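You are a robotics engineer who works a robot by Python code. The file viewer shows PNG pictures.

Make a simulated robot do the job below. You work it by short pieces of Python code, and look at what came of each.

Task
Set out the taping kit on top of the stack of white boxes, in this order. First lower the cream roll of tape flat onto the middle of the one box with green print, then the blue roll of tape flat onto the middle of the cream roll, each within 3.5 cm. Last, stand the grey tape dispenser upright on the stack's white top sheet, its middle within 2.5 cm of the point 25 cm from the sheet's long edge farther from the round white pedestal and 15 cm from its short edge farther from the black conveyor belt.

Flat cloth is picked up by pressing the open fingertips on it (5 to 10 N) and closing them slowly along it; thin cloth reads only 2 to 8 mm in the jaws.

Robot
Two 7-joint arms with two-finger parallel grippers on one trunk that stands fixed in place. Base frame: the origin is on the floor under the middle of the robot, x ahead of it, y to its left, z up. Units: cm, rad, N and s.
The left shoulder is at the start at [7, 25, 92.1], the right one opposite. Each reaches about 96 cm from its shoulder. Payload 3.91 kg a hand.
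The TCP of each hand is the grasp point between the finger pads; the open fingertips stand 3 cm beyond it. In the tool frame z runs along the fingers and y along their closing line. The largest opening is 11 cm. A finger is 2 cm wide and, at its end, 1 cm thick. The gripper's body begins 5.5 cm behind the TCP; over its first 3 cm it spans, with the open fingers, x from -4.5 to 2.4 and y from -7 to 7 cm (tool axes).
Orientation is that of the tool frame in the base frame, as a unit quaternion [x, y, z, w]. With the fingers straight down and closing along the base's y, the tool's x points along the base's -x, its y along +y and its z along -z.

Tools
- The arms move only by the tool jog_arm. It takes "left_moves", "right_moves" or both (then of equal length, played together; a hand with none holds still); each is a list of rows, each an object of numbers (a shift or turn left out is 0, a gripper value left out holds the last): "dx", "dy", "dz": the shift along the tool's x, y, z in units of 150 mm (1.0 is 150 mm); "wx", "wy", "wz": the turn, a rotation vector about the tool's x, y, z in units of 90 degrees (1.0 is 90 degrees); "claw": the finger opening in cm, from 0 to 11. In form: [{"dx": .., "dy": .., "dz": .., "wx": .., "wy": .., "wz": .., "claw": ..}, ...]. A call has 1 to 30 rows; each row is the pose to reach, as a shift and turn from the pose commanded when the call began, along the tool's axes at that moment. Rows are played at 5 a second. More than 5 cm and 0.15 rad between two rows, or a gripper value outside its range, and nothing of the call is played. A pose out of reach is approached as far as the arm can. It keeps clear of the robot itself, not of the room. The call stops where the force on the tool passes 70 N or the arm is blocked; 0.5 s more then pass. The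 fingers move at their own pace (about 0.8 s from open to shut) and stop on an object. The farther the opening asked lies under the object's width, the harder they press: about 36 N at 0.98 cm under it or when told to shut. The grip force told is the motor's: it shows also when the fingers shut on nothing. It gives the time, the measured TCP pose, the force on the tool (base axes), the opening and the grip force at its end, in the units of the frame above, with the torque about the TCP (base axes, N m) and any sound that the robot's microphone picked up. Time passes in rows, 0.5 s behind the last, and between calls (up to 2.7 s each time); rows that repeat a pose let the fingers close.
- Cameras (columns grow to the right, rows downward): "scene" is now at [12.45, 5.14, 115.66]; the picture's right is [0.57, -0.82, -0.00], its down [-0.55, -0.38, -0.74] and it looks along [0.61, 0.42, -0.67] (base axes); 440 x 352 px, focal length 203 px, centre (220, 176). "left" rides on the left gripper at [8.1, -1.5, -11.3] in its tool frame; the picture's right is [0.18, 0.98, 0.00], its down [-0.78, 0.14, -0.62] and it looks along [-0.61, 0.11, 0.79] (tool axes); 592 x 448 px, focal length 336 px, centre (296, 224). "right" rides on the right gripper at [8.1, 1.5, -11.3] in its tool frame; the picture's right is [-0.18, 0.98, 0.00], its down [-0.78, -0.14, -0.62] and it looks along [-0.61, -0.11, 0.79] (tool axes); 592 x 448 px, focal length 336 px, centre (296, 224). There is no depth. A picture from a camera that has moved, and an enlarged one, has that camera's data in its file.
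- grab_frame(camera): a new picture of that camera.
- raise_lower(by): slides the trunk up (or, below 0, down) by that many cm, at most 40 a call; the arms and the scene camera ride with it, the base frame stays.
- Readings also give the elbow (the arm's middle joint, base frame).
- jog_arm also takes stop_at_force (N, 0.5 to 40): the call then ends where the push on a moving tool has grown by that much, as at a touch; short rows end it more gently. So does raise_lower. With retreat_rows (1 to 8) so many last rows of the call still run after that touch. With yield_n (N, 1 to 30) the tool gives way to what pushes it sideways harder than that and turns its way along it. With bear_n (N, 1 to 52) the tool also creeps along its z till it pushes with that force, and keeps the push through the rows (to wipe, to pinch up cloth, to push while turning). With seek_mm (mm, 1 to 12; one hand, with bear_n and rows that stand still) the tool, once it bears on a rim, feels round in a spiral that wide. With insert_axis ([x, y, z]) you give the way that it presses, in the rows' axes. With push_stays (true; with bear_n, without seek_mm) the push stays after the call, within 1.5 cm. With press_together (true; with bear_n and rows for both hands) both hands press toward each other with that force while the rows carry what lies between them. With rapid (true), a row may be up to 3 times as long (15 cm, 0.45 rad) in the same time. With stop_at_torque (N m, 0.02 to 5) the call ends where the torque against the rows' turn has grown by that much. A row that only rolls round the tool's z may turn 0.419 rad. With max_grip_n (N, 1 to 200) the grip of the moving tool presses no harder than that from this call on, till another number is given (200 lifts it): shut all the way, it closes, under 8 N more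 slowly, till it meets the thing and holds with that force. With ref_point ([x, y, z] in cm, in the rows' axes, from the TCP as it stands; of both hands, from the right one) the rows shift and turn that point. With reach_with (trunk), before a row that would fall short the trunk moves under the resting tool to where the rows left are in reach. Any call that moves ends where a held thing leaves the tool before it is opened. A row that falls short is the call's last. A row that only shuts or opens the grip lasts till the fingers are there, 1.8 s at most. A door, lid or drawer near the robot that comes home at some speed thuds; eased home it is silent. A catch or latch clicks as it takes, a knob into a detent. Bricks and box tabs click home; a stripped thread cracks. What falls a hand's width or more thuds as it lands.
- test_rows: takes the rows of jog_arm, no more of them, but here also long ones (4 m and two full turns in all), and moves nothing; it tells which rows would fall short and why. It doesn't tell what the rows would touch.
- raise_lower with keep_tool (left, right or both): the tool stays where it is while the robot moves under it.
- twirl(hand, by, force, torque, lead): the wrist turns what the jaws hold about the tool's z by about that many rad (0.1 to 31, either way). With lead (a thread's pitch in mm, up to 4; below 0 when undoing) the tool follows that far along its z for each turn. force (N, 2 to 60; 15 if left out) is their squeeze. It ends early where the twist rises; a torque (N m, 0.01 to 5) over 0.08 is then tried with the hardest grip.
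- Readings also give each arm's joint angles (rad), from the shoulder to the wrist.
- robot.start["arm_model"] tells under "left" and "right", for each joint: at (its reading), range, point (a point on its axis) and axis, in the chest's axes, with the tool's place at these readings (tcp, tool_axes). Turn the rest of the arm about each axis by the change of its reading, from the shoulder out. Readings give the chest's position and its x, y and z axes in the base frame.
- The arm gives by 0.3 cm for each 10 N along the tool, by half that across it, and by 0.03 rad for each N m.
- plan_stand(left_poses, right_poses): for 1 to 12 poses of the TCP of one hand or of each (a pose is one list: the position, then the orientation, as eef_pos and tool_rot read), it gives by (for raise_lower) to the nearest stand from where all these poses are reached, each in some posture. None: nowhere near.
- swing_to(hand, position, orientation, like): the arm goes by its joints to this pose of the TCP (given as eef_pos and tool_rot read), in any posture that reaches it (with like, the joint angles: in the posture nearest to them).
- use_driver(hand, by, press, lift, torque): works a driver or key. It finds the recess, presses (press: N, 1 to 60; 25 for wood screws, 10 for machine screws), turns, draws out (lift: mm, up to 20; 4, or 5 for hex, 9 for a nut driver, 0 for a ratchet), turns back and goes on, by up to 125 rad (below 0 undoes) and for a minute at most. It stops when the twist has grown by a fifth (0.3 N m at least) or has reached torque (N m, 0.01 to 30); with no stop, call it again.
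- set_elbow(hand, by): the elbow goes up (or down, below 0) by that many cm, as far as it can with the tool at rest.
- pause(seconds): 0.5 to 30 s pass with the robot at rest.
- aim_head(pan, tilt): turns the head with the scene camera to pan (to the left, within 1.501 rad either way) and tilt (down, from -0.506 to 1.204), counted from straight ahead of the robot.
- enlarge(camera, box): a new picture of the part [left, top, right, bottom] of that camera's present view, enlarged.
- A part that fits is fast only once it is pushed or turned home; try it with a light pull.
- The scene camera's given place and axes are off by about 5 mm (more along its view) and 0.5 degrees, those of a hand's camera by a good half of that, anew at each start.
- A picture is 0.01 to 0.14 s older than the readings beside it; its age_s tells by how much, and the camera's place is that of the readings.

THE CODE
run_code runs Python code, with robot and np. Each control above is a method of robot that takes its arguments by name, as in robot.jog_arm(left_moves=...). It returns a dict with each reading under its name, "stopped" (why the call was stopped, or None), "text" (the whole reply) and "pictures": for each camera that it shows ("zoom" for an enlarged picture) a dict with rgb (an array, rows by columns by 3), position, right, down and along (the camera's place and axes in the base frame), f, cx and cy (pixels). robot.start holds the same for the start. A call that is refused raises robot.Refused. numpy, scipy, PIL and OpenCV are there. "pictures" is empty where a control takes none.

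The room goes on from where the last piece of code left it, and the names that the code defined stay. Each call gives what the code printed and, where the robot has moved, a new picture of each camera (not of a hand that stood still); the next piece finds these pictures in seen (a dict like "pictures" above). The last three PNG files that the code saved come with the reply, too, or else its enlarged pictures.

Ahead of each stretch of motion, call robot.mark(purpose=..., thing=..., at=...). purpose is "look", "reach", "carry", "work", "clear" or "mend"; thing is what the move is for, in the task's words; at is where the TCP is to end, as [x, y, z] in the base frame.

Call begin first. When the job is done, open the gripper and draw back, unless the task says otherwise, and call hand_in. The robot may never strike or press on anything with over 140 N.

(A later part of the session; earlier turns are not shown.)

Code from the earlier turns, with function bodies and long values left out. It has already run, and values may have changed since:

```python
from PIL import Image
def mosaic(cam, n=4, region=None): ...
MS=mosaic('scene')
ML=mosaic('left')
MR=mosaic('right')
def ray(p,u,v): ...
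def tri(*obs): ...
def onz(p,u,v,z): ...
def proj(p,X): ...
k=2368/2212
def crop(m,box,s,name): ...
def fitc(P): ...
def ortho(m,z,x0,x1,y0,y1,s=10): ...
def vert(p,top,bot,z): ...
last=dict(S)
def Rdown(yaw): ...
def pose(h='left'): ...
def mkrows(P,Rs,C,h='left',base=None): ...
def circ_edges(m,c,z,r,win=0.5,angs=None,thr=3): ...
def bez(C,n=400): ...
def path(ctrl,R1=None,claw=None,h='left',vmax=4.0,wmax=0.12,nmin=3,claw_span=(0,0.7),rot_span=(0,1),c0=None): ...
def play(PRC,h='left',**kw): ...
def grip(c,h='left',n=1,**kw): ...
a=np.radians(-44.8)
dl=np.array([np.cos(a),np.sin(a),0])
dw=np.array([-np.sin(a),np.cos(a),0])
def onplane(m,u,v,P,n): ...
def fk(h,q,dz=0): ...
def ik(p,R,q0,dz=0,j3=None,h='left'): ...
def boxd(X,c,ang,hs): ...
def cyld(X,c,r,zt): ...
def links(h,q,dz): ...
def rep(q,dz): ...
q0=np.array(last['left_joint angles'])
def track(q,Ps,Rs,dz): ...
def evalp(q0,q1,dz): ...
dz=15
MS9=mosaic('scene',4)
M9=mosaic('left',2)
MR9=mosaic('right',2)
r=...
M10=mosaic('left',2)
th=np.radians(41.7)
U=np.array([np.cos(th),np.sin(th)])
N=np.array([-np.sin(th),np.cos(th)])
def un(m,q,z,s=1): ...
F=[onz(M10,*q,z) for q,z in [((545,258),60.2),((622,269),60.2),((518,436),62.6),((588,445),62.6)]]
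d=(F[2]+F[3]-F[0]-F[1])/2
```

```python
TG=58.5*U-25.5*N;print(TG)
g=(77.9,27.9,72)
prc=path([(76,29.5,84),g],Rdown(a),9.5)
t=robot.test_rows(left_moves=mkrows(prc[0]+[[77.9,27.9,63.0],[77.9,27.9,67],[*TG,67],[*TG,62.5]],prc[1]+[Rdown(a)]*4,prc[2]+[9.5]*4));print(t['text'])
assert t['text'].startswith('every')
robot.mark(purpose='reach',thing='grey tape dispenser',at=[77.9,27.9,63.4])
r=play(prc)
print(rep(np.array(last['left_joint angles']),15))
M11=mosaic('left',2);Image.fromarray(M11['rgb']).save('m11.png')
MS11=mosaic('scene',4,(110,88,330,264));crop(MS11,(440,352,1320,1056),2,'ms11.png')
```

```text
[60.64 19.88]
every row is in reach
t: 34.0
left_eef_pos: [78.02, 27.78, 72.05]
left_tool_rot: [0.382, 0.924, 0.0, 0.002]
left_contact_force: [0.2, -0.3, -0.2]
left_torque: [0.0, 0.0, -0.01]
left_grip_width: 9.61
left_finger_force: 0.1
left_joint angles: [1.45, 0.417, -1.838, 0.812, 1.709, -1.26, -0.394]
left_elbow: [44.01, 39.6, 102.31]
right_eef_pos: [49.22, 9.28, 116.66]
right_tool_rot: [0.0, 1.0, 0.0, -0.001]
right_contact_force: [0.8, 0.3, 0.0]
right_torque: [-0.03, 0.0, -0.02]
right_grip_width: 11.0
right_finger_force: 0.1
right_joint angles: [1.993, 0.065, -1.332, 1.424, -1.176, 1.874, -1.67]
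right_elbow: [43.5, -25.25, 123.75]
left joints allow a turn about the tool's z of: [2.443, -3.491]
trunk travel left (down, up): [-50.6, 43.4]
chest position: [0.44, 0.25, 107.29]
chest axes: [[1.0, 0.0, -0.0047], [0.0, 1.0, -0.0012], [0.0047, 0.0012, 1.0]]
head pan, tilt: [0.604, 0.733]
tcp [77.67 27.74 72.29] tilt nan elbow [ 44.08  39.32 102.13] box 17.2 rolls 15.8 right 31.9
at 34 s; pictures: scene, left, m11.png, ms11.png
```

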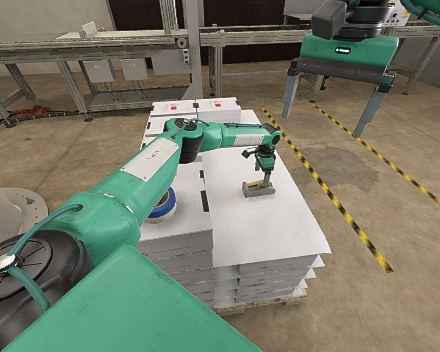

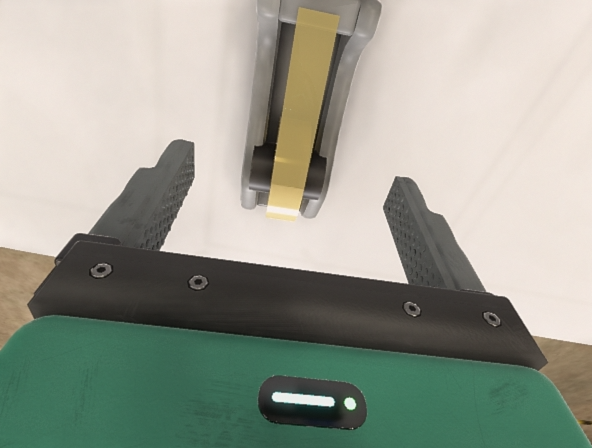

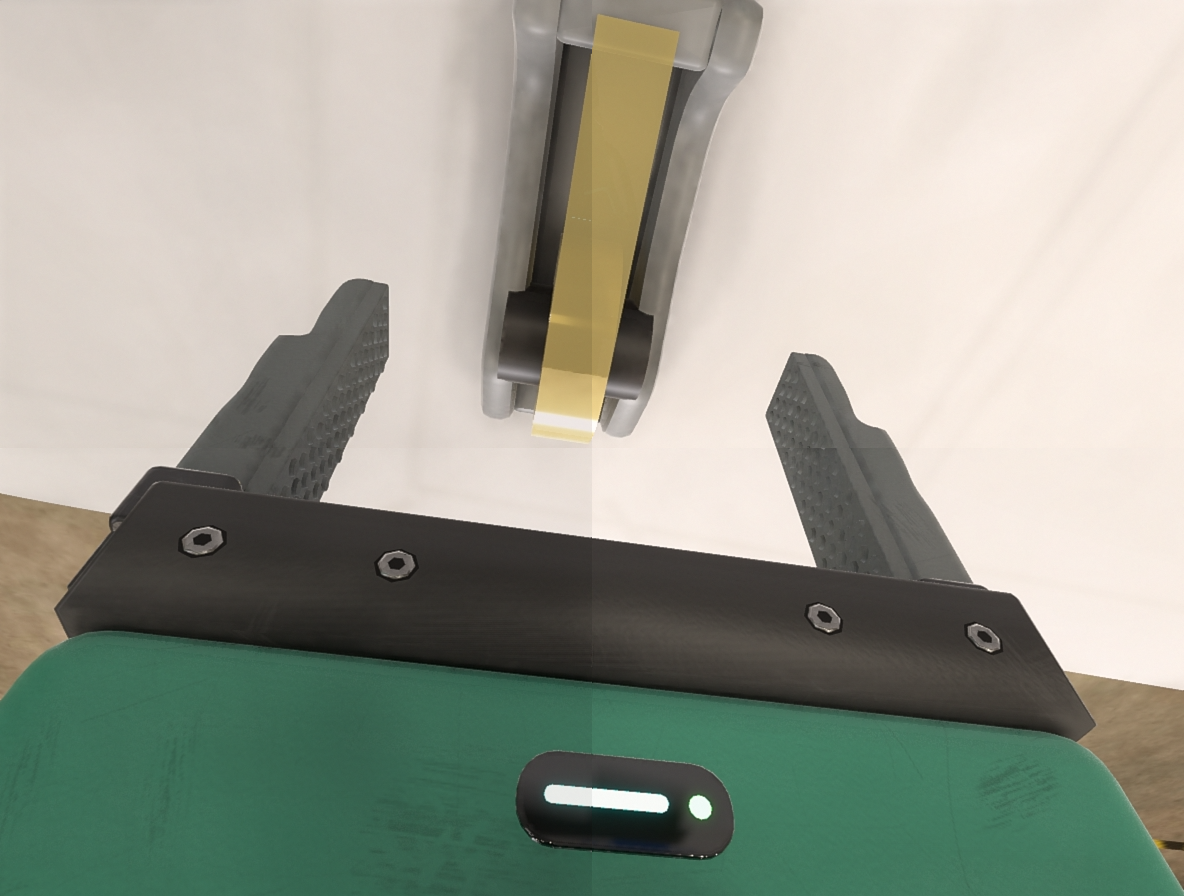

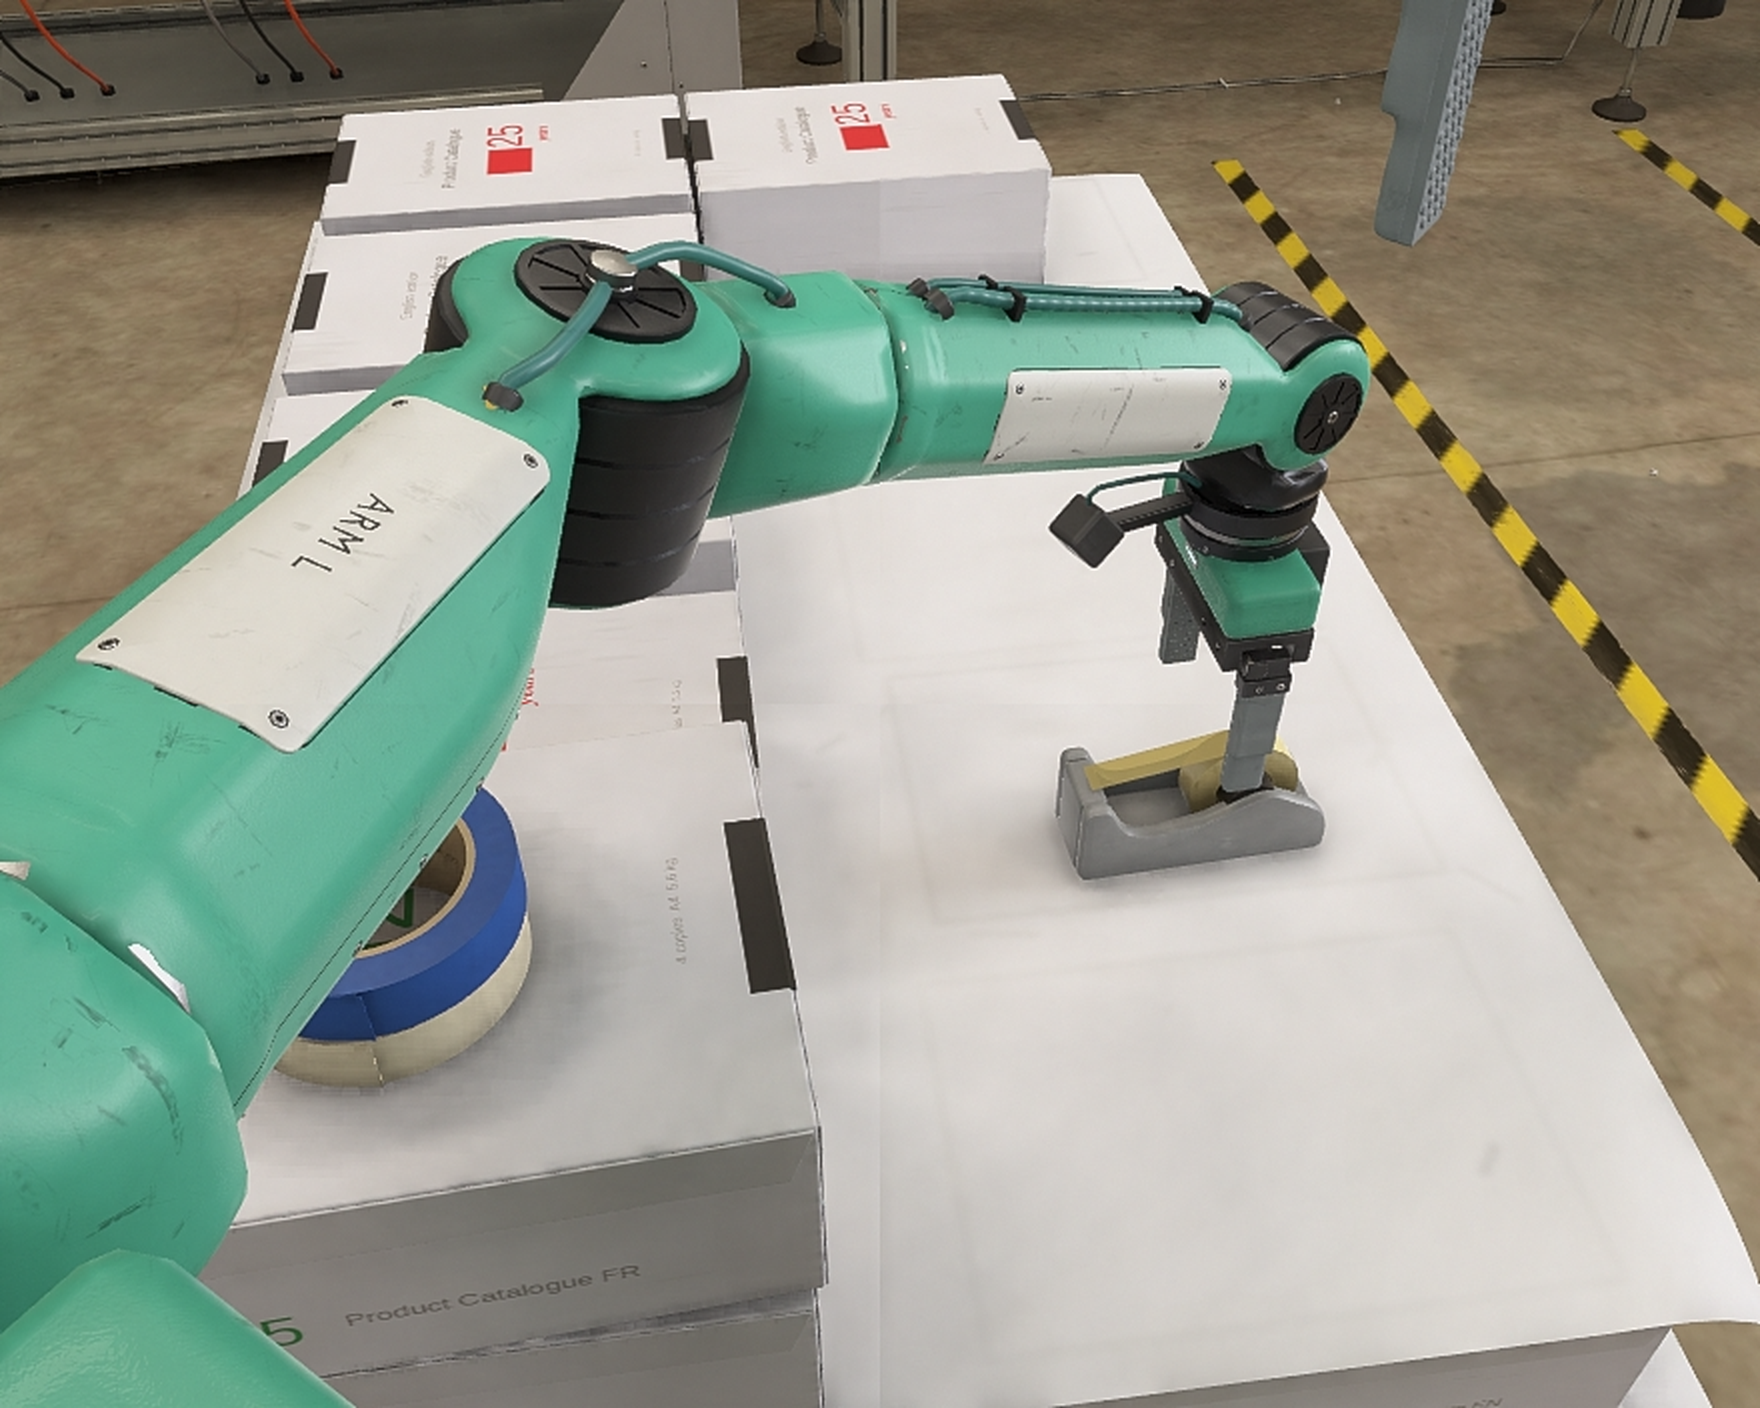

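```python
A1,e=tri((M11,598,15),(M10,566,305));A2,e2=tri((M11,679,32),(M10,593,309));print(A1,A2,e,e2)
B1=onz(M11,532,436,66.6);B2=onz(M11,592,443,66.6)
p0,_=pose()
for X in ((A1+A2)/2,(B1+B2)/2,(onz(M11,482,412,62.6)+onz(M11,634,432,62.6))/2):print(((X-p0)@dl).round(2),((X-p0)@dw).round(2),X[2].round(2))
print('right edge',[un(M11,q,59.8) for q in [(0,494),(108,512),(1064,670),(1184,690)]],[un(M11,q,59.3) for q in [(0,494),(108,512),(1064,670),(1184,690)]])
lat=(((A1+A2+B1+B2)/4-p0)@dw);assert abs(lat)<0.7
g=p0+lat*dw;g[2]=63.5
r=play(path([g],Rdown(a),9.5,vmax=2.2,c0=9.5))
print(rep(np.array(last['left_joint angles']),15))
M12=mosaic('left',2);Image.fromarray(M12['rgb']).save('m12.png')
MS12=mosaic('scene',4,(110,88,330,264));crop(MS12,(440,500,1320,1056),2,'ms12.png')
```

```text
[72.74 31.72 65.04] [74.05 33.05 65.  ] [0.02, 0.02] [0.06, 0.06]
-6.53 0.01 65.02
4.52 -0.01 66.6
6.77 0.05 62.6
right edge [array([ 52.8 , -50.29]), array([ 57.52, -50.33]), array([110.58, -50.64]), array([119.11, -50.7 ])] [array([ 52.33, -50.88]), array([ 57.15, -50.91]), array([111.34, -51.23]), array([120.05, -51.29])]
t: 35.5
left_eef_pos: [78.0, 27.88, 63.35]
left_tool_rot: [0.382, 0.924, -0.001, 0.001]
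left_contact_force: [-0.2, -0.3, 0.8]
left_torque: [0.01, 0.0, -0.03]
left_grip_width: 9.61
left_finger_force: 0.0
left_joint angles: [1.319, 0.321, -1.854, 0.606, 1.733, -1.164, -0.497]
left_elbow: [44.09, 35.74, 96.8]
right_eef_pos: [49.23, 9.28, 116.66]
right_tool_rot: [0.0, 1.0, 0.0, -0.001]
right_contact_force: [0.3, -0.8, 0.0]
right_torque: [0.0, 0.02, -0.02]
right_grip_width: 11.0
right_finger_force: 0.0
right_joint angles: [1.995, 0.063, -1.33, 1.419, -1.175, 1.876, -1.672]
right_elbow: [43.23, -25.6, 124.0]
left joints allow a turn about the tool's z of: [2.443, -3.491]
trunk travel left (down, up): [-50.6, 43.4]
chest position: [0.56, 0.08, 107.1]
chest axes: [[1.0, 0.0, -0.0047], [0.0, 1.0, -0.001], [0.0047, 0.001, 1.0]]
head pan, tilt: [0.604, 0.733]
tcp [77.69 27.93 63.83] tilt nan elbow [44.27 35.69 97.01] box 12.0 rolls 11.9 right 31.1
at 36 s; pictures: scene, left, m12.png, ms12.png
```

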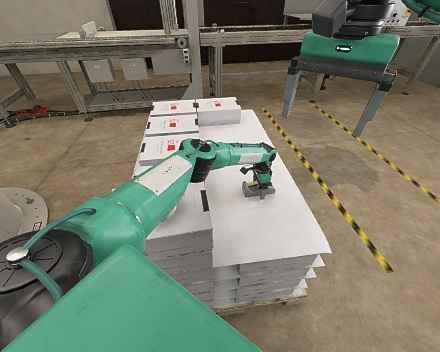

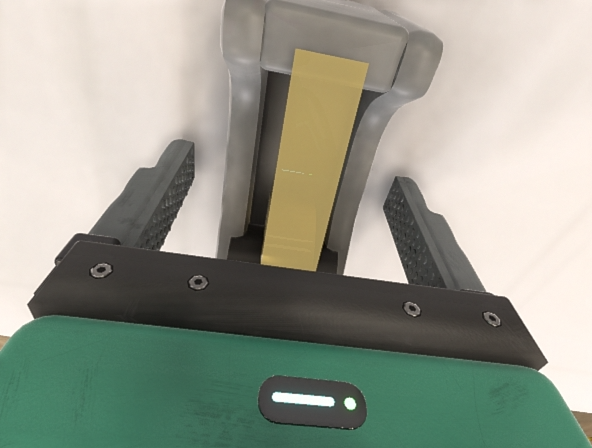

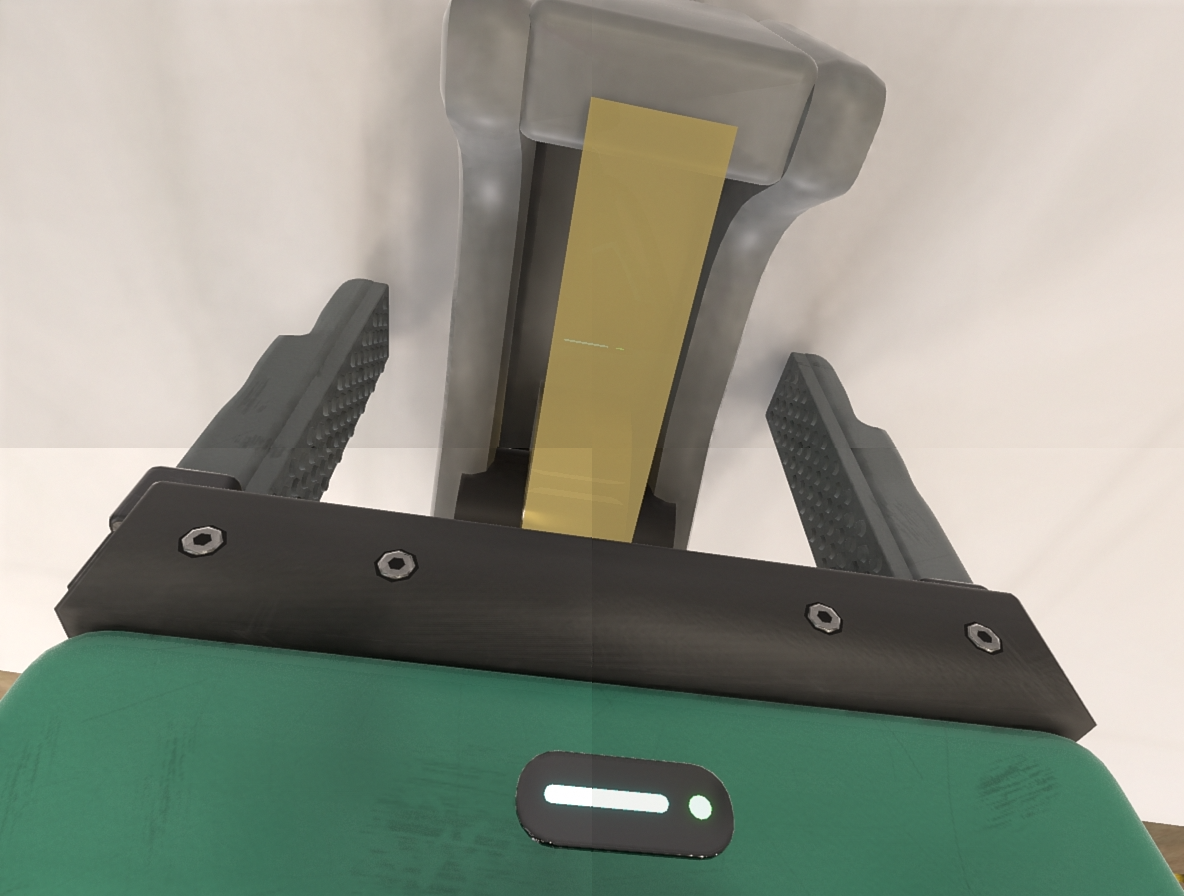

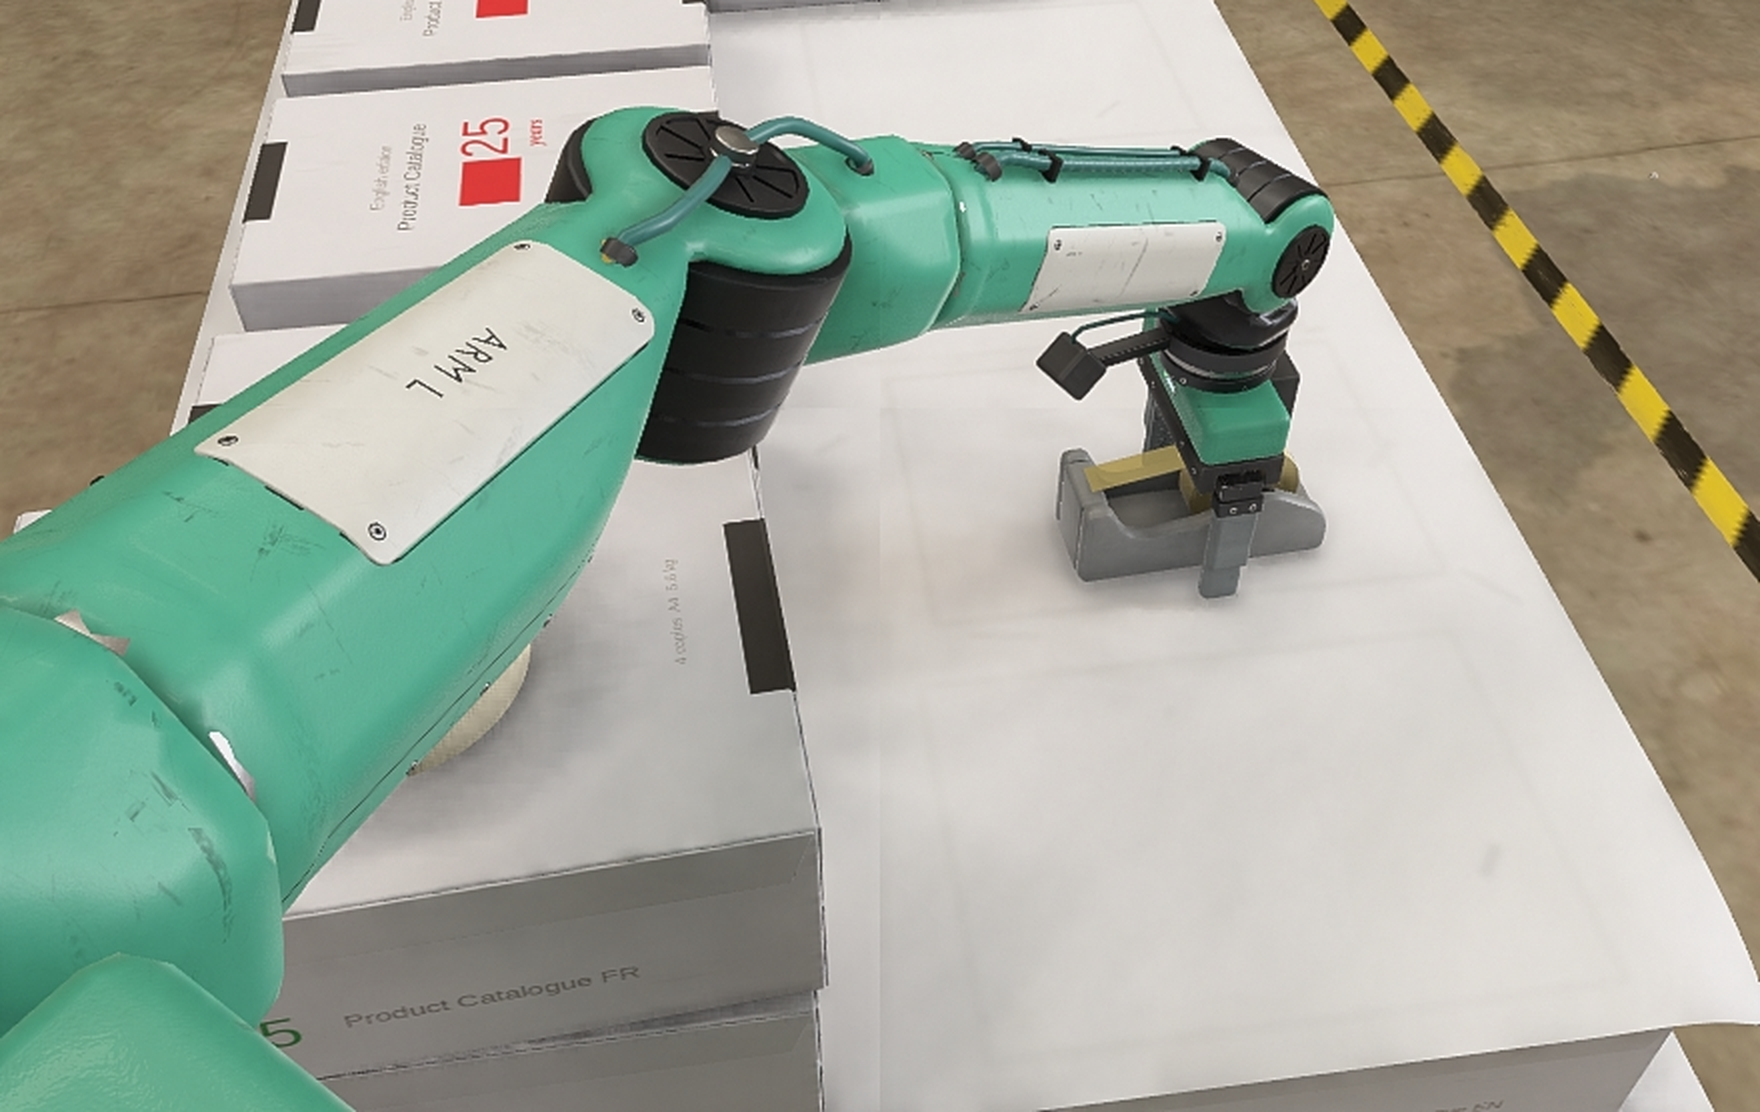

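```python
r=grip(0)
T=TG+0.2*dl[:2]
p0,_=pose()
prc=path([(p0[0],p0[1],70),(p0[0]-2,p0[1]-1,71),(T[0],T[1],71),(T[0],T[1],65.5)],Rdown(a),None,vmax=2.8)
for q in track(np.array(last['left_joint angles']),prc[0]+[[T[0],T[1],63]],prc[1]+[Rdown(a)],15):print(q,rep(q,15))
print(robot.test_rows(left_moves=mkrows(*prc))['text'])
```

```text
t: 36.6
left_eef_pos: [78.0, 27.99, 63.43]
left_tool_rot: [0.382, 0.924, 0.0, -0.002]
left_contact_force: [-0.6, -2.7, 0.3]
left_mean force: [-0.06, -1.3, 0.02]
left_torque: [0.09, -0.01, 0.02]
left_grip_width: 5.76
left_finger_force: 36.4
left_joint angles: [1.319, 0.314, -1.854, 0.597, 1.733, -1.173, -0.501]
left_elbow: [44.35
[ 1.31  0.3  -1.85  0.56  1.74 -1.18 -0.53] tcp [78.   27.99 63.79] tilt nan elbow [44.43 34.81 96.72] box 12.1 rolls 12.0 right 30.6
[ 1.33  0.32 -1.85  0.6   1.74 -1.19 -0.5 ] tcp [77.95 27.97 64.81] tilt nan elbow [44.43 35.54 97.46] box 12.7 rolls 12.4 right 30.8
[ 1.36  0.35 -1.86  0.67  1.73 -1.2  -0.47] tcp [77.7  27.84 66.34] tilt nan elbow [44.35 36.74 98.62] box 13.6 rolls 13.1 right 31.1
[ 1.4   0.4  -1.87  0.78  1.72 -1.21 -0.4 ] tcp [76.81 27.41 68.05] tilt nan elbow [ 44.04  38.56 100.1 ] box 14.6 rolls 14.0 right 32.0
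[ 1.43  0.45 -1.88  0.93  1.69 -1.2  -0.31] tcp [75.03 26.55 69.25] tilt nan elbow [ 43.45  40.6  101.45] box 15.3 rolls 14.9 right 33.1
[ 1.46  0.5  -1.9   1.07  1.67 -1.19 -0.21] tcp [72.8  25.48 69.83] tilt nan elbow [ 42.79  42.34 102.41] box 15.5 rolls 15.4 right 32.9
[ 1.47  0.54 -1.91  1.19  1.64 -1.18 -0.12] tcp [70.42 24.34 69.99] tilt nan elbow [ 42.18  43.7  103.05] box 15.5 rolls 15.6 right 32.4
[ 1.48  0.56 -1.93  1.3   1.61 -1.17 -0.04] tcp [68.03 23.2  69.84] tilt nan elbow [ 41.66  44.71 103.42] box 15.2 rolls 15.5 right 31.7
[ 1.49  0.58 -1.94  1.39  1.58 -1.15  0.04] tcp [65.77 22.11 69.43] tilt nan elbow [ 41.27  45.4  103.55] box 14.7 rolls 15.2 right 31.0
[ 1.48  0.6  -1.95  1.46  1.54 -1.14  0.1 ] tcp [63.75 21.15 68.78] tilt nan elbow [ 41.01  45.82 103.46] box 14.1 rolls 14.7 right 30.6
[ 1.48  0.6  -1.97  1.51  1.51 -1.12  0.15] tcp [62.15 20.39 67.88] tilt nan elbow [ 40.87  45.98 103.14] box 13.3 rolls 14.1 right 30.5
[ 1.46  0.6  -1.98  1.53  1.49 -1.1   0.19] tcp [61.14 19.91 66.8 ] tilt nan elbow [ 40.85  45.92 102.65] box 12.5 rolls 13.4 right 30.7
[ 1.45  0.59 -1.98  1.53  1.48 -1.09  0.2 ] tcp [60.81 19.75 65.86] tilt nan elbow [ 40.88  45.75 102.16] box 11.8 rolls 12.9 right 31.2
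[ 1.44  0.59 -1.98  1.52  1.48 -1.08  0.2 ] tcp [60.78 19.74 65.5 ] tilt nan elbow [ 40.9   45.67 101.96] box 11.6 rolls 12.7 right 31.4
[ 1.4   0.57 -1.99  1.48  1.46 -1.05  0.19] tcp [60.78 19.74 63.  ] tilt nan elbow [ 41.06  45.01 100.56] box 10.0 rolls 11.5 right 32.9
every row is in reach
at 37 s; pictures: scene, left
```

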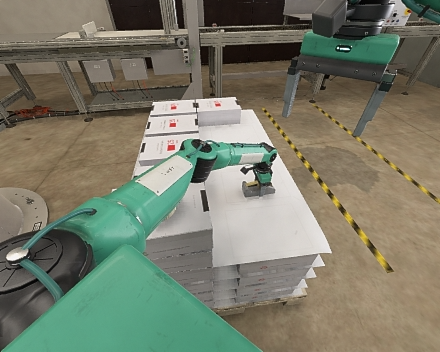

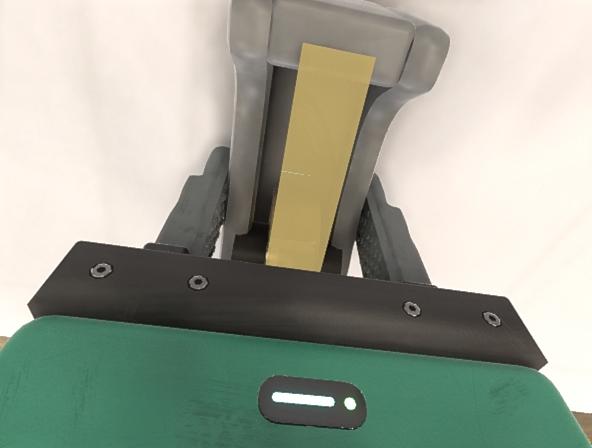

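```python
robot.mark(purpose='carry',thing='grey tape dispenser',at=[float(T[0]),float(T[1]),63.4])
r=play(prc)
print(rep(np.array(last['left_joint angles']),15))
M13=mosaic('left',2);Image.fromarray(M13['rgb']).save('m13.png')
MS13=mosaic('scene',4,(110,88,340,280));crop(MS13,(440,500,1360,1120),2,'ms13.png')
MR13=mosaic('right',2);Image.fromarray(MR13['rgb']).save('mr13.png')
```

```text
t: 39.9
left_eef_pos: [60.75, 19.65, 65.56]
left_tool_rot: [0.381, 0.925, 0.0, 0.0]
left_contact_force: [0.1, -0.1, -5.2]
left_torque: [-0.03, -0.02, 0.03]
left_grip_width: 5.76
left_finger_force: 36.5
left_joint angles: [1.466, 0.59, -2.005, 1.545, 1.482, -1.077, 0.215]
left_elbow: [41.05, 45.78, 102.53]
right_eef_pos: [49.24, 9.3, 116.67]
right_tool_rot: [0.0, 1.0, 0.0, -0.001]
right_contact_force: [0.6, 0.5, 0.5]
right_torque: [0.02, 0.01, 0.0]
right_grip_width: 11.0
right_finger_force: 0.0
right_joint angles: [1.998, 0.061, -1.328, 1.415, -1.175, 1.88, -1.672]
right_elbow: [43.14, -25.57, 124.23]
left joints allow a turn about the tool's z of: [3.142, -2.793]
trunk travel left (down, up): [-50.6, 43.4]
chest position: [0.49, 0.15, 106.86]
chest axes: [[1.0, 0.0, -0.0047], [0.0, 1.0, -0.0014], [0.0047, 0.0014, 1.0]]
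head pan, tilt: [0.604, 0.733]
tcp [60.45 19.46 66.08] tilt nan elbow [ 41.03  45.64 102.74] box 12.2 rolls 13.4 right 30.9
at 40 s; pictures: scene, left, m13.png, ms13.png, mr13.png
```

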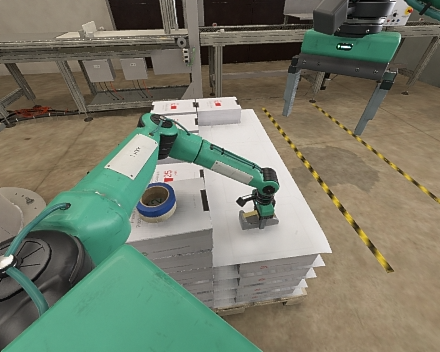

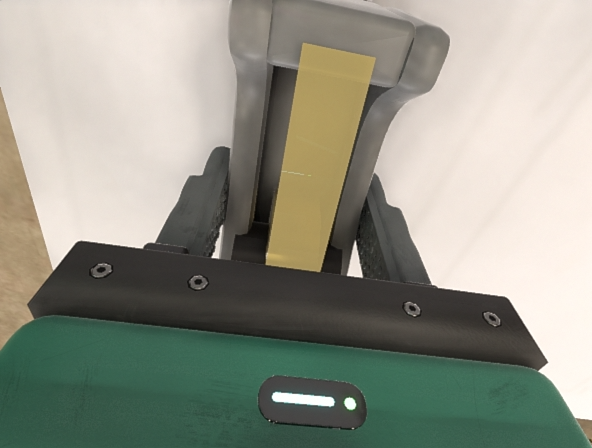

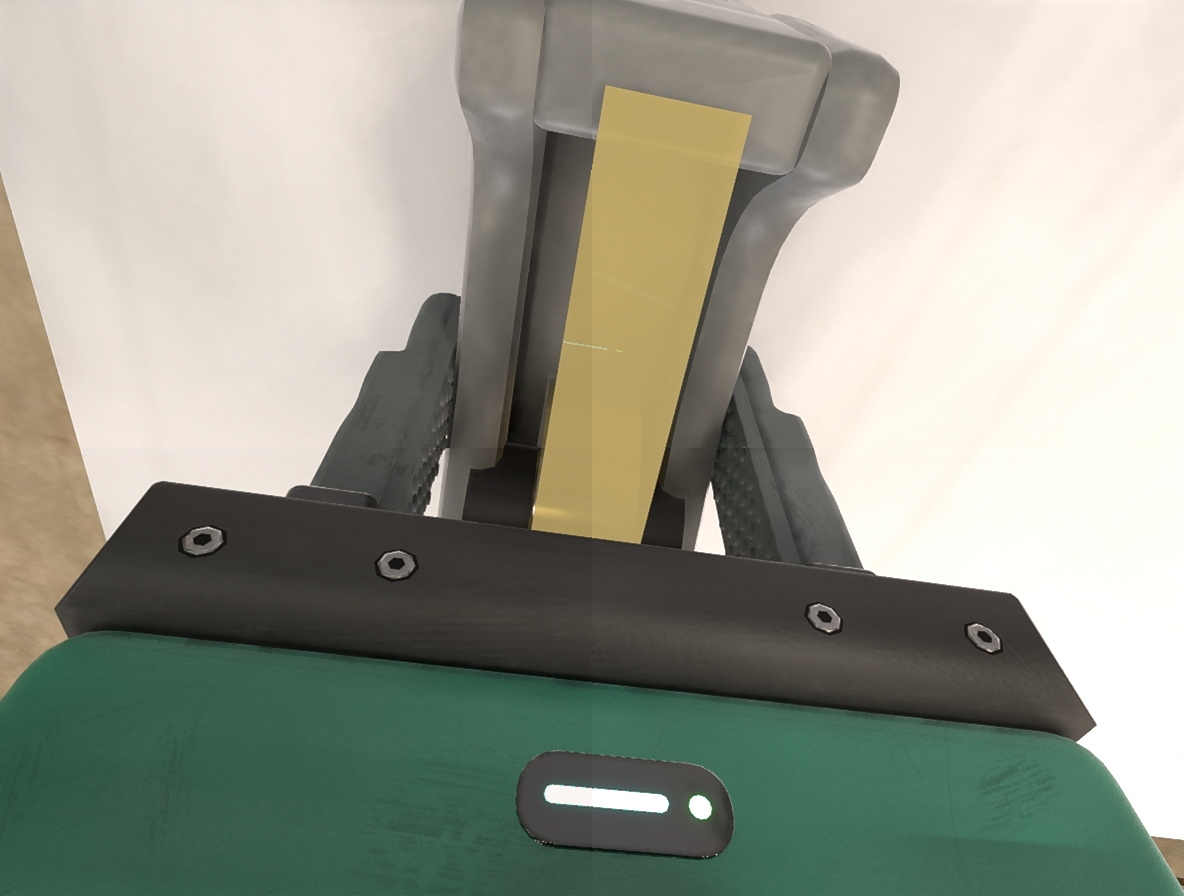

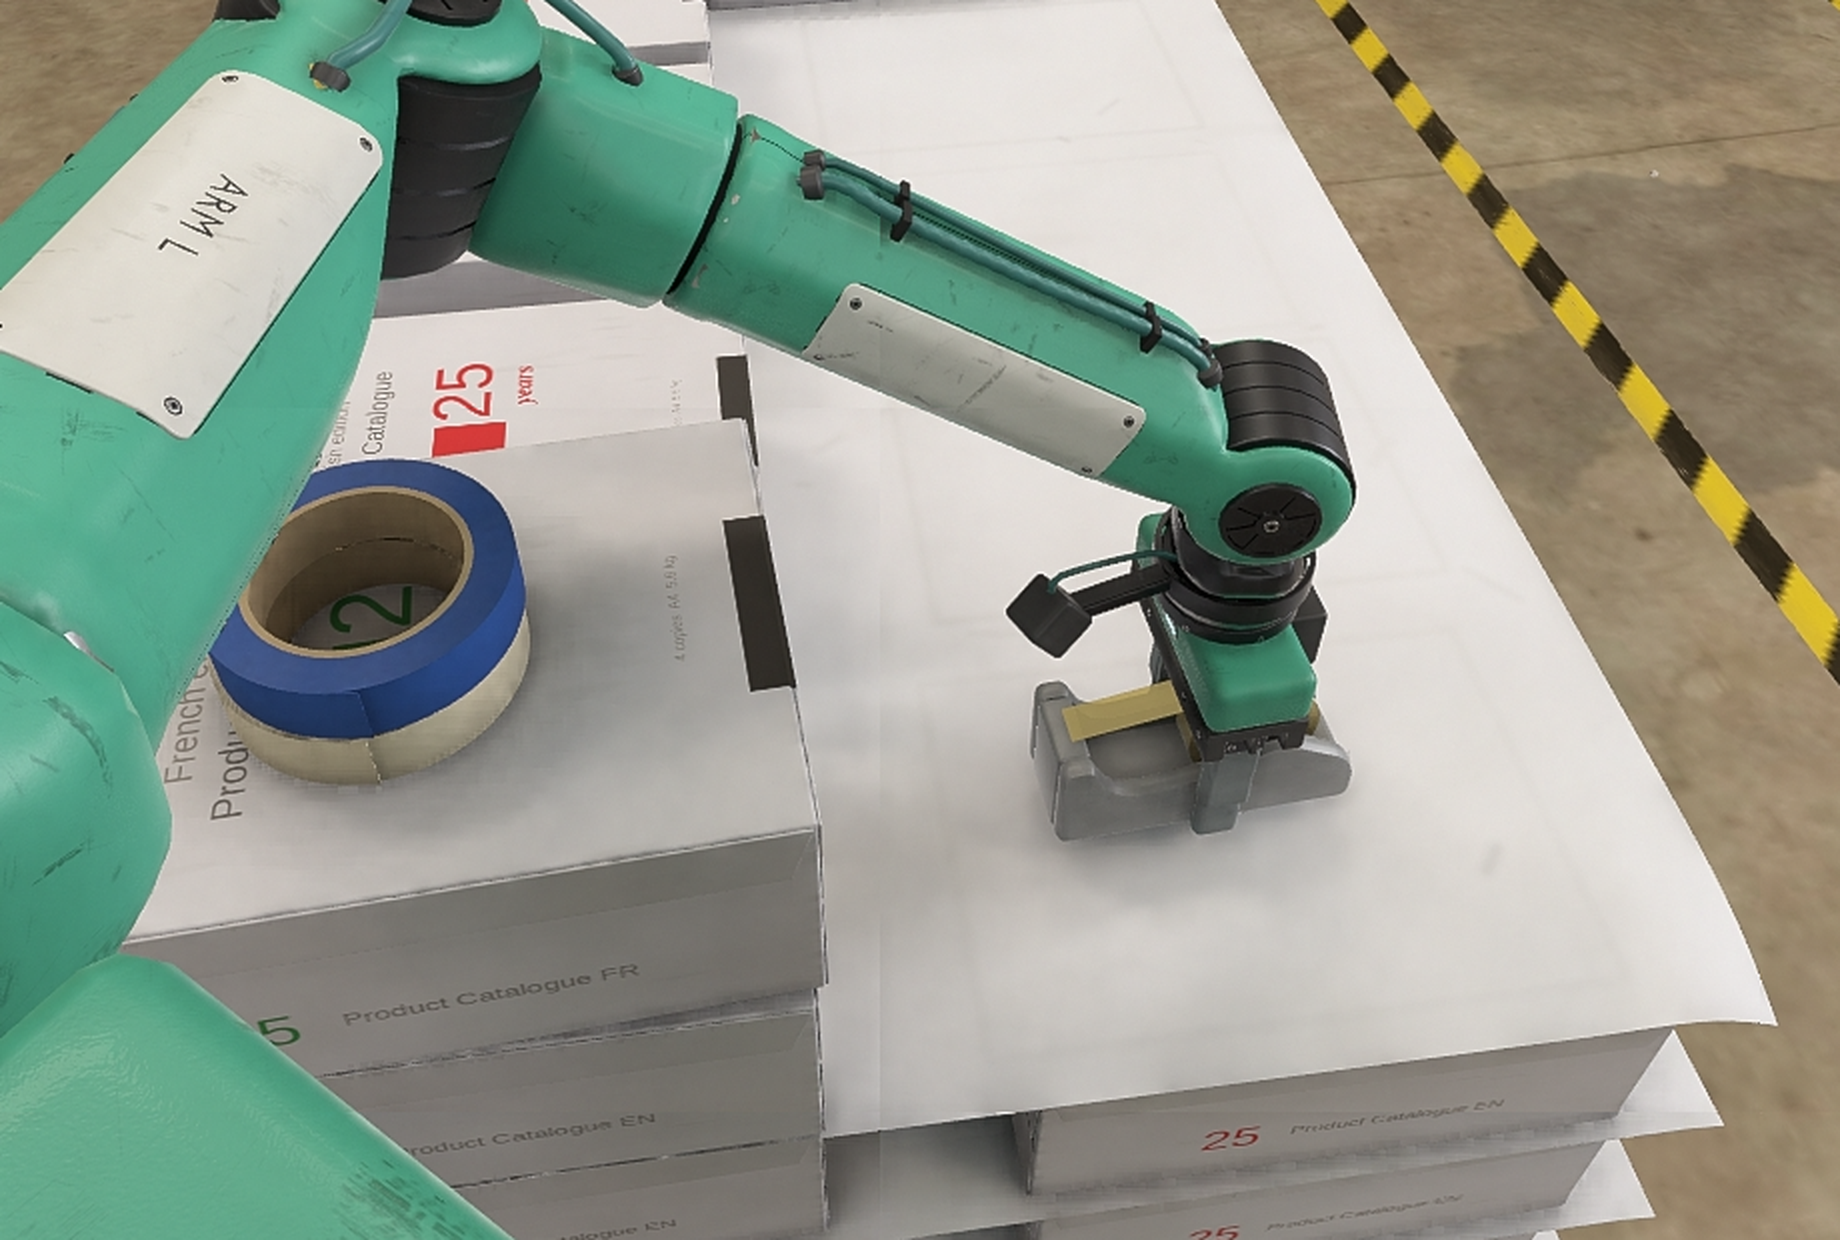

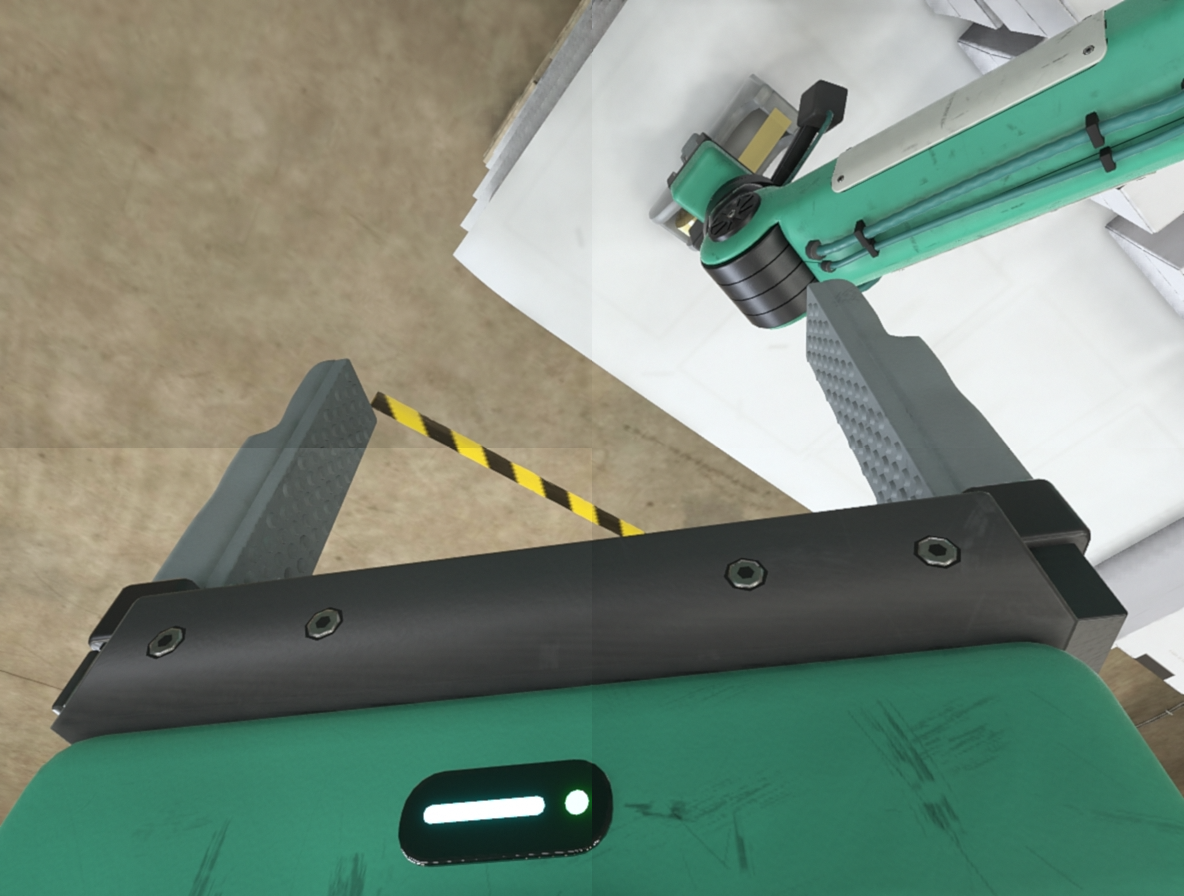

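```python
print([un(M13,q,59.8) for q in [(0,172),(106,540),(1152,836),(1184,840)]])
p0,R0=pose();c=(p0-0.3*dl)[:2];print('centre u,n',c@U,c@N)
assert abs(c@U-43.5-15)<0.7 and abs(c@N+50.6-25)<0.7
zs=[64.9,64.3,63.9,63.6,63.4,63.2,63.0,62.8,62.6,62.4]
P=[[p0[0]+0.1,p0[1]+0.05,z] for z in zs]
r=play((P,[R0]*len(P),[None]*len(P)),stop_at_force=6.5)
print(rep(np.array(last['left_joint angles']),15))
MS14=mosaic('scene',4,(110,88,340,280));crop(MS14,(440,500,1360,1120),2,'ms14.png')
```

```text
[array([ 43.72, -25.81]), array([ 43.75, -38.89]), array([ 98.51, -50.91]), array([100.76, -50.93])]
centre u,n 58.41173148093526 -25.441863323817923
t: 42.4
left_eef_pos: [60.84, 19.73, 63.01]
left_tool_rot: [0.382, 0.924, 0.0, 0.0]
left_contact_force: [0.4, -1.1, -4.4]
left_torque: [-0.02, -0.02, -0.03]
left_grip_width: 5.76
left_finger_force: 35.7
left_joint angles: [1.421, 0.574, -2.005, 1.503, 1.461, -1.049, 0.204]
left_elbow: [41.16, 45.35, 100.97]
right_eef_pos: [49.26, 9.28, 116.64]
right_tool_rot: [0.0, 1.0, 0.0, -0.001]
right_contact_force: [0.6, -0.3, -0.8]
right_torque: [-0.02, 0.01, 0.01]
right_grip_width: 11.0
right_finger_force: 0.1
right_joint angles: [1.997, 0.061, -1.33, 1.415, -1.175, 1.88, -1.674]
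right_elbow: [43.14, -25.57, 124.23]
left joints allow a turn about the tool's z of: [3.142, -2.793]
trunk travel left (down, up): [-50.4, 43.6]
chest position: [0.49, 0.14, 106.85]
chest axes: [[1.0, 0.0, -0.0047], [0.0, 1.0, -0.0012], [0.0047, 0.0012, 1.0]]
head pan, tilt: [0.604, 0.733]
stopped in row 9 (left hand): the force on the tool changed by as much as was asked; the commanded pose now lies on the row's line, as far along as the tool got
tcp [60.53 19.52 63.6 ] tilt nan elbow [ 41.12  45.08 101.16] box 10.5 rolls 11.9 right 32.4
at 42 s; pictures: scene, left, ms14.png
```

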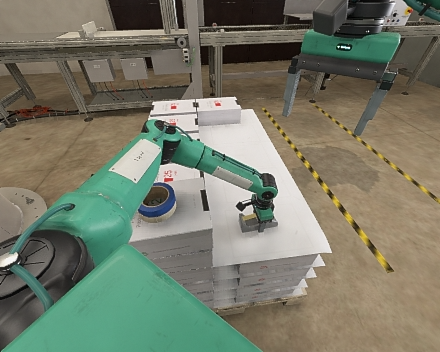

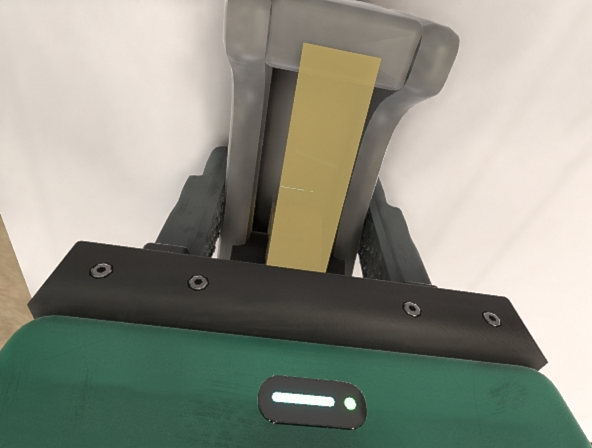

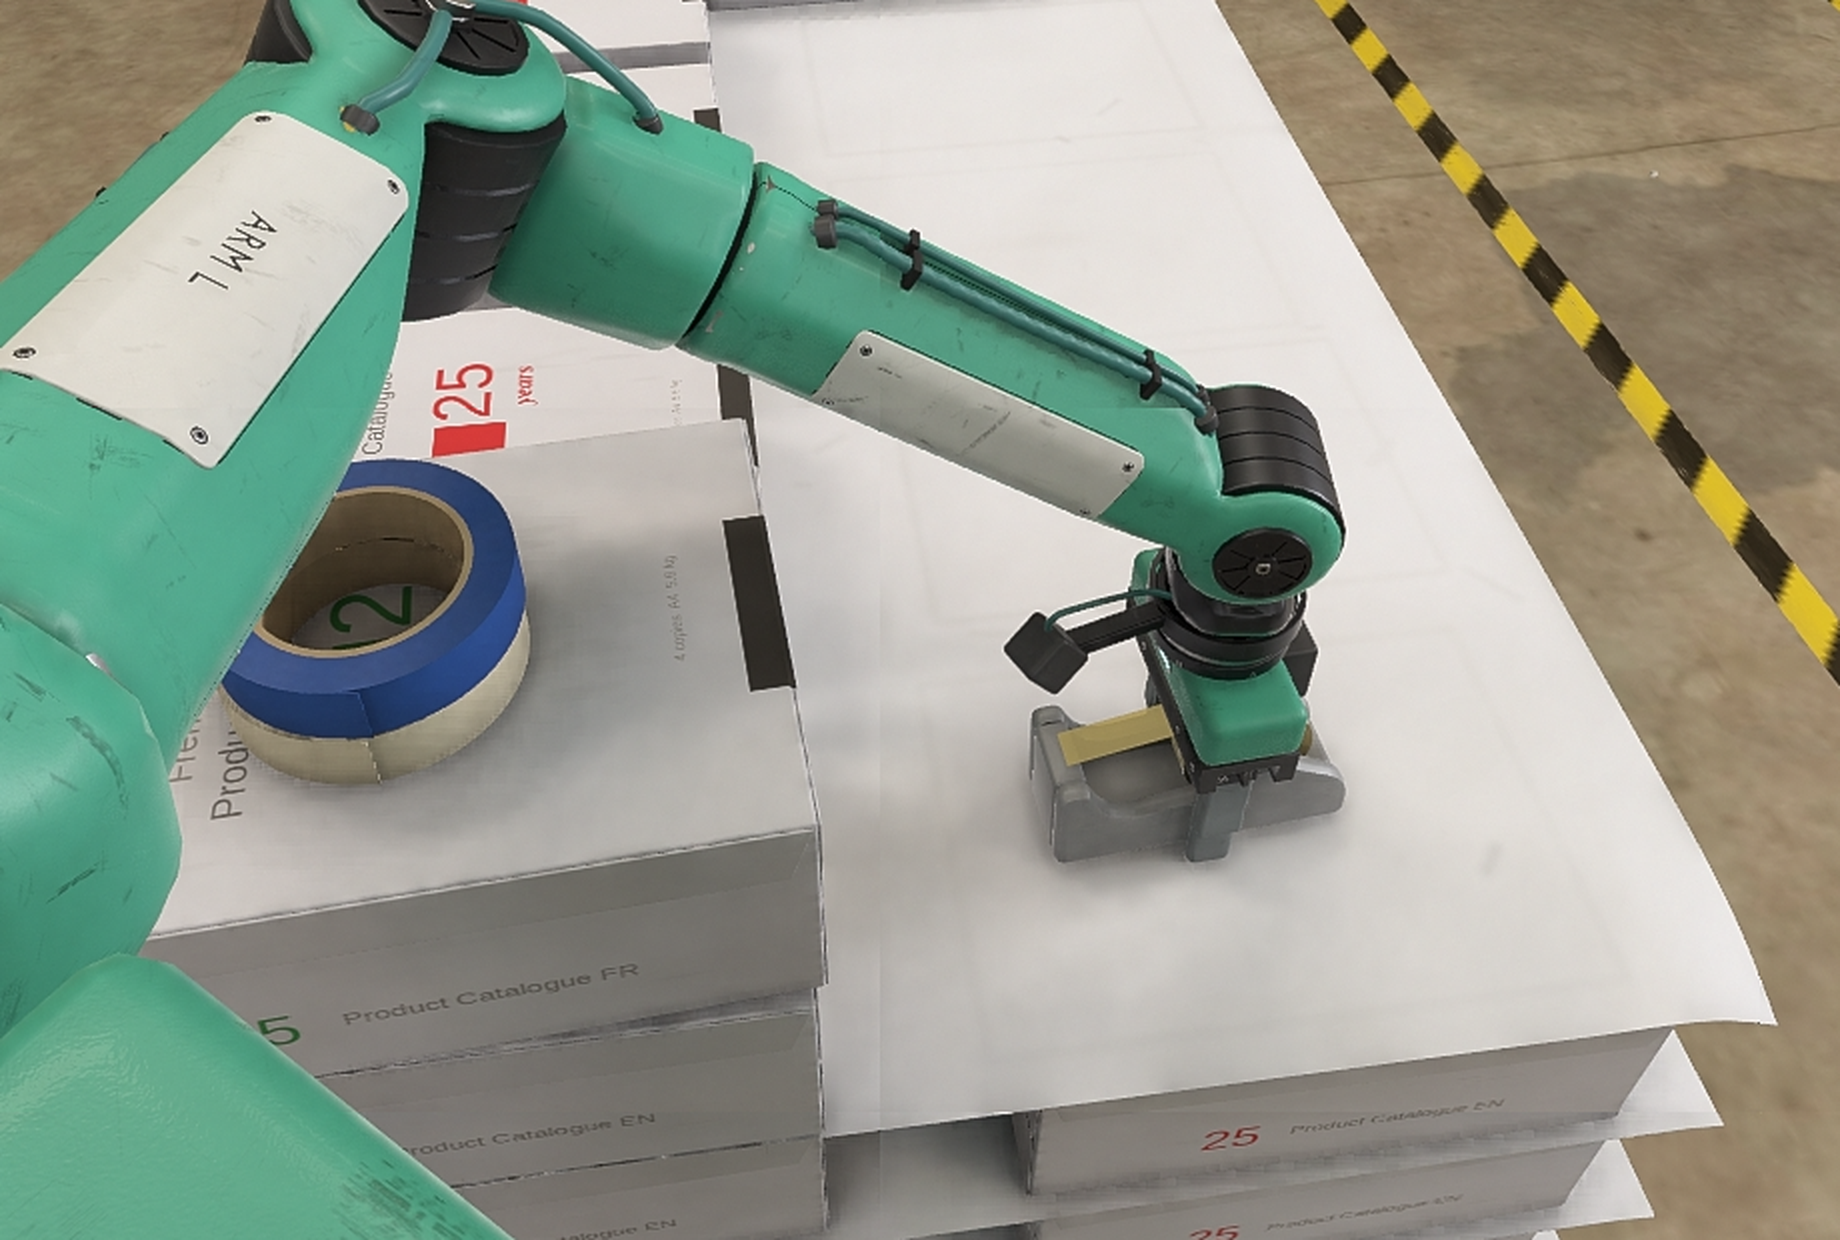

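```python
p0,R0=pose();g=(58.5,22.0,84)
robot.mark(purpose='clear',thing='grey tape dispenser',at=list(g))
grip(9.5)
prc=path([(p0[0],p0[1],72),(p0[0],p0[1],78),g],R0,9.5,c0=9.5)
print(rep(track(np.array(last['left_joint angles']),prc[0],prc[1],15)[-1],15))
r=play(prc)
M15=mosaic('left',2);Image.fromarray(M15['rgb']).save('m15.png')
MS15=mosaic('scene',4);crop(MS15,(340,380,1360,1120),2,'ms15.png')
MR15=mosaic('right',2);Image.fromarray(MR15['rgb']).save('mr15.png')
```

```text
t: 42.9
left_eef_pos: [60.89, 19.72, 63.04]
left_tool_rot: [0.381, 0.925, -0.001, 0.0]
left_contact_force: [0.4, 0.4, -0.1]
left_mean force: [-0.21, -0.15, -1.63]
left_torque: [0.03, -0.01, -0.04]
left_grip_width: 9.48
left_finger_force: 0.0
left_joint angles: [1.419, 0.572, -2.002, 1.499, 1.463, -1.049, 0.201]
left_elbow: [41.1
tcp [58.5 22.  84. ] tilt nan elbow [ 37.1   51.01 111.53] box 16.7 rolls 22.4 right 19.6
t: 45.1
left_eef_pos: [58.27, 21.9, 84.01]
left_tool_rot: [0.381, 0.924, -0.001, -0.001]
left_contact_force: [0.3, -1.2, 0.7]
left_torque: [-0.01, -0.01, 0.01]
left_grip_width: 9.48
left_finger_force: 0.0
left_joint angles: [1.744, 0.761, -1.894, 1.794, 1.648, -1.344, 0.222]
left_elbow: [36.71, 51.53, 111.17]
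right_eef_pos: [49.24, 9.27, 116.65]
right_tool_rot: [0.0, 1.0, 0.0, -0.001]
right_contact_force: [-0.2, 0.1, 0.0]
right_torque: [-0.02, -0.03, 0.02]
right_grip_width: 11.0
right_finger_force: 0.1
right_joint angles: [1.998, 0.061, -1.328, 1.412, -1.173, 1.881, -1.676]
right_elbow: [43.09, -25.57, 123.72]
left joints allow a turn about the tool's z of: [3.142, -2.793]
trunk travel left (down, up): [-50.4, 43.6]
chest position: [0.52, 0.13, 106.7]
chest axes: [[1.0, 0.0, -0.0041], [0.0, 1.0, -0.0013], [0.0041, 0.0013, 1.0]]
head pan, tilt: [0.604, 0.733]
at 45 s; pictures: scene, left, m15.png, mr15.png
```

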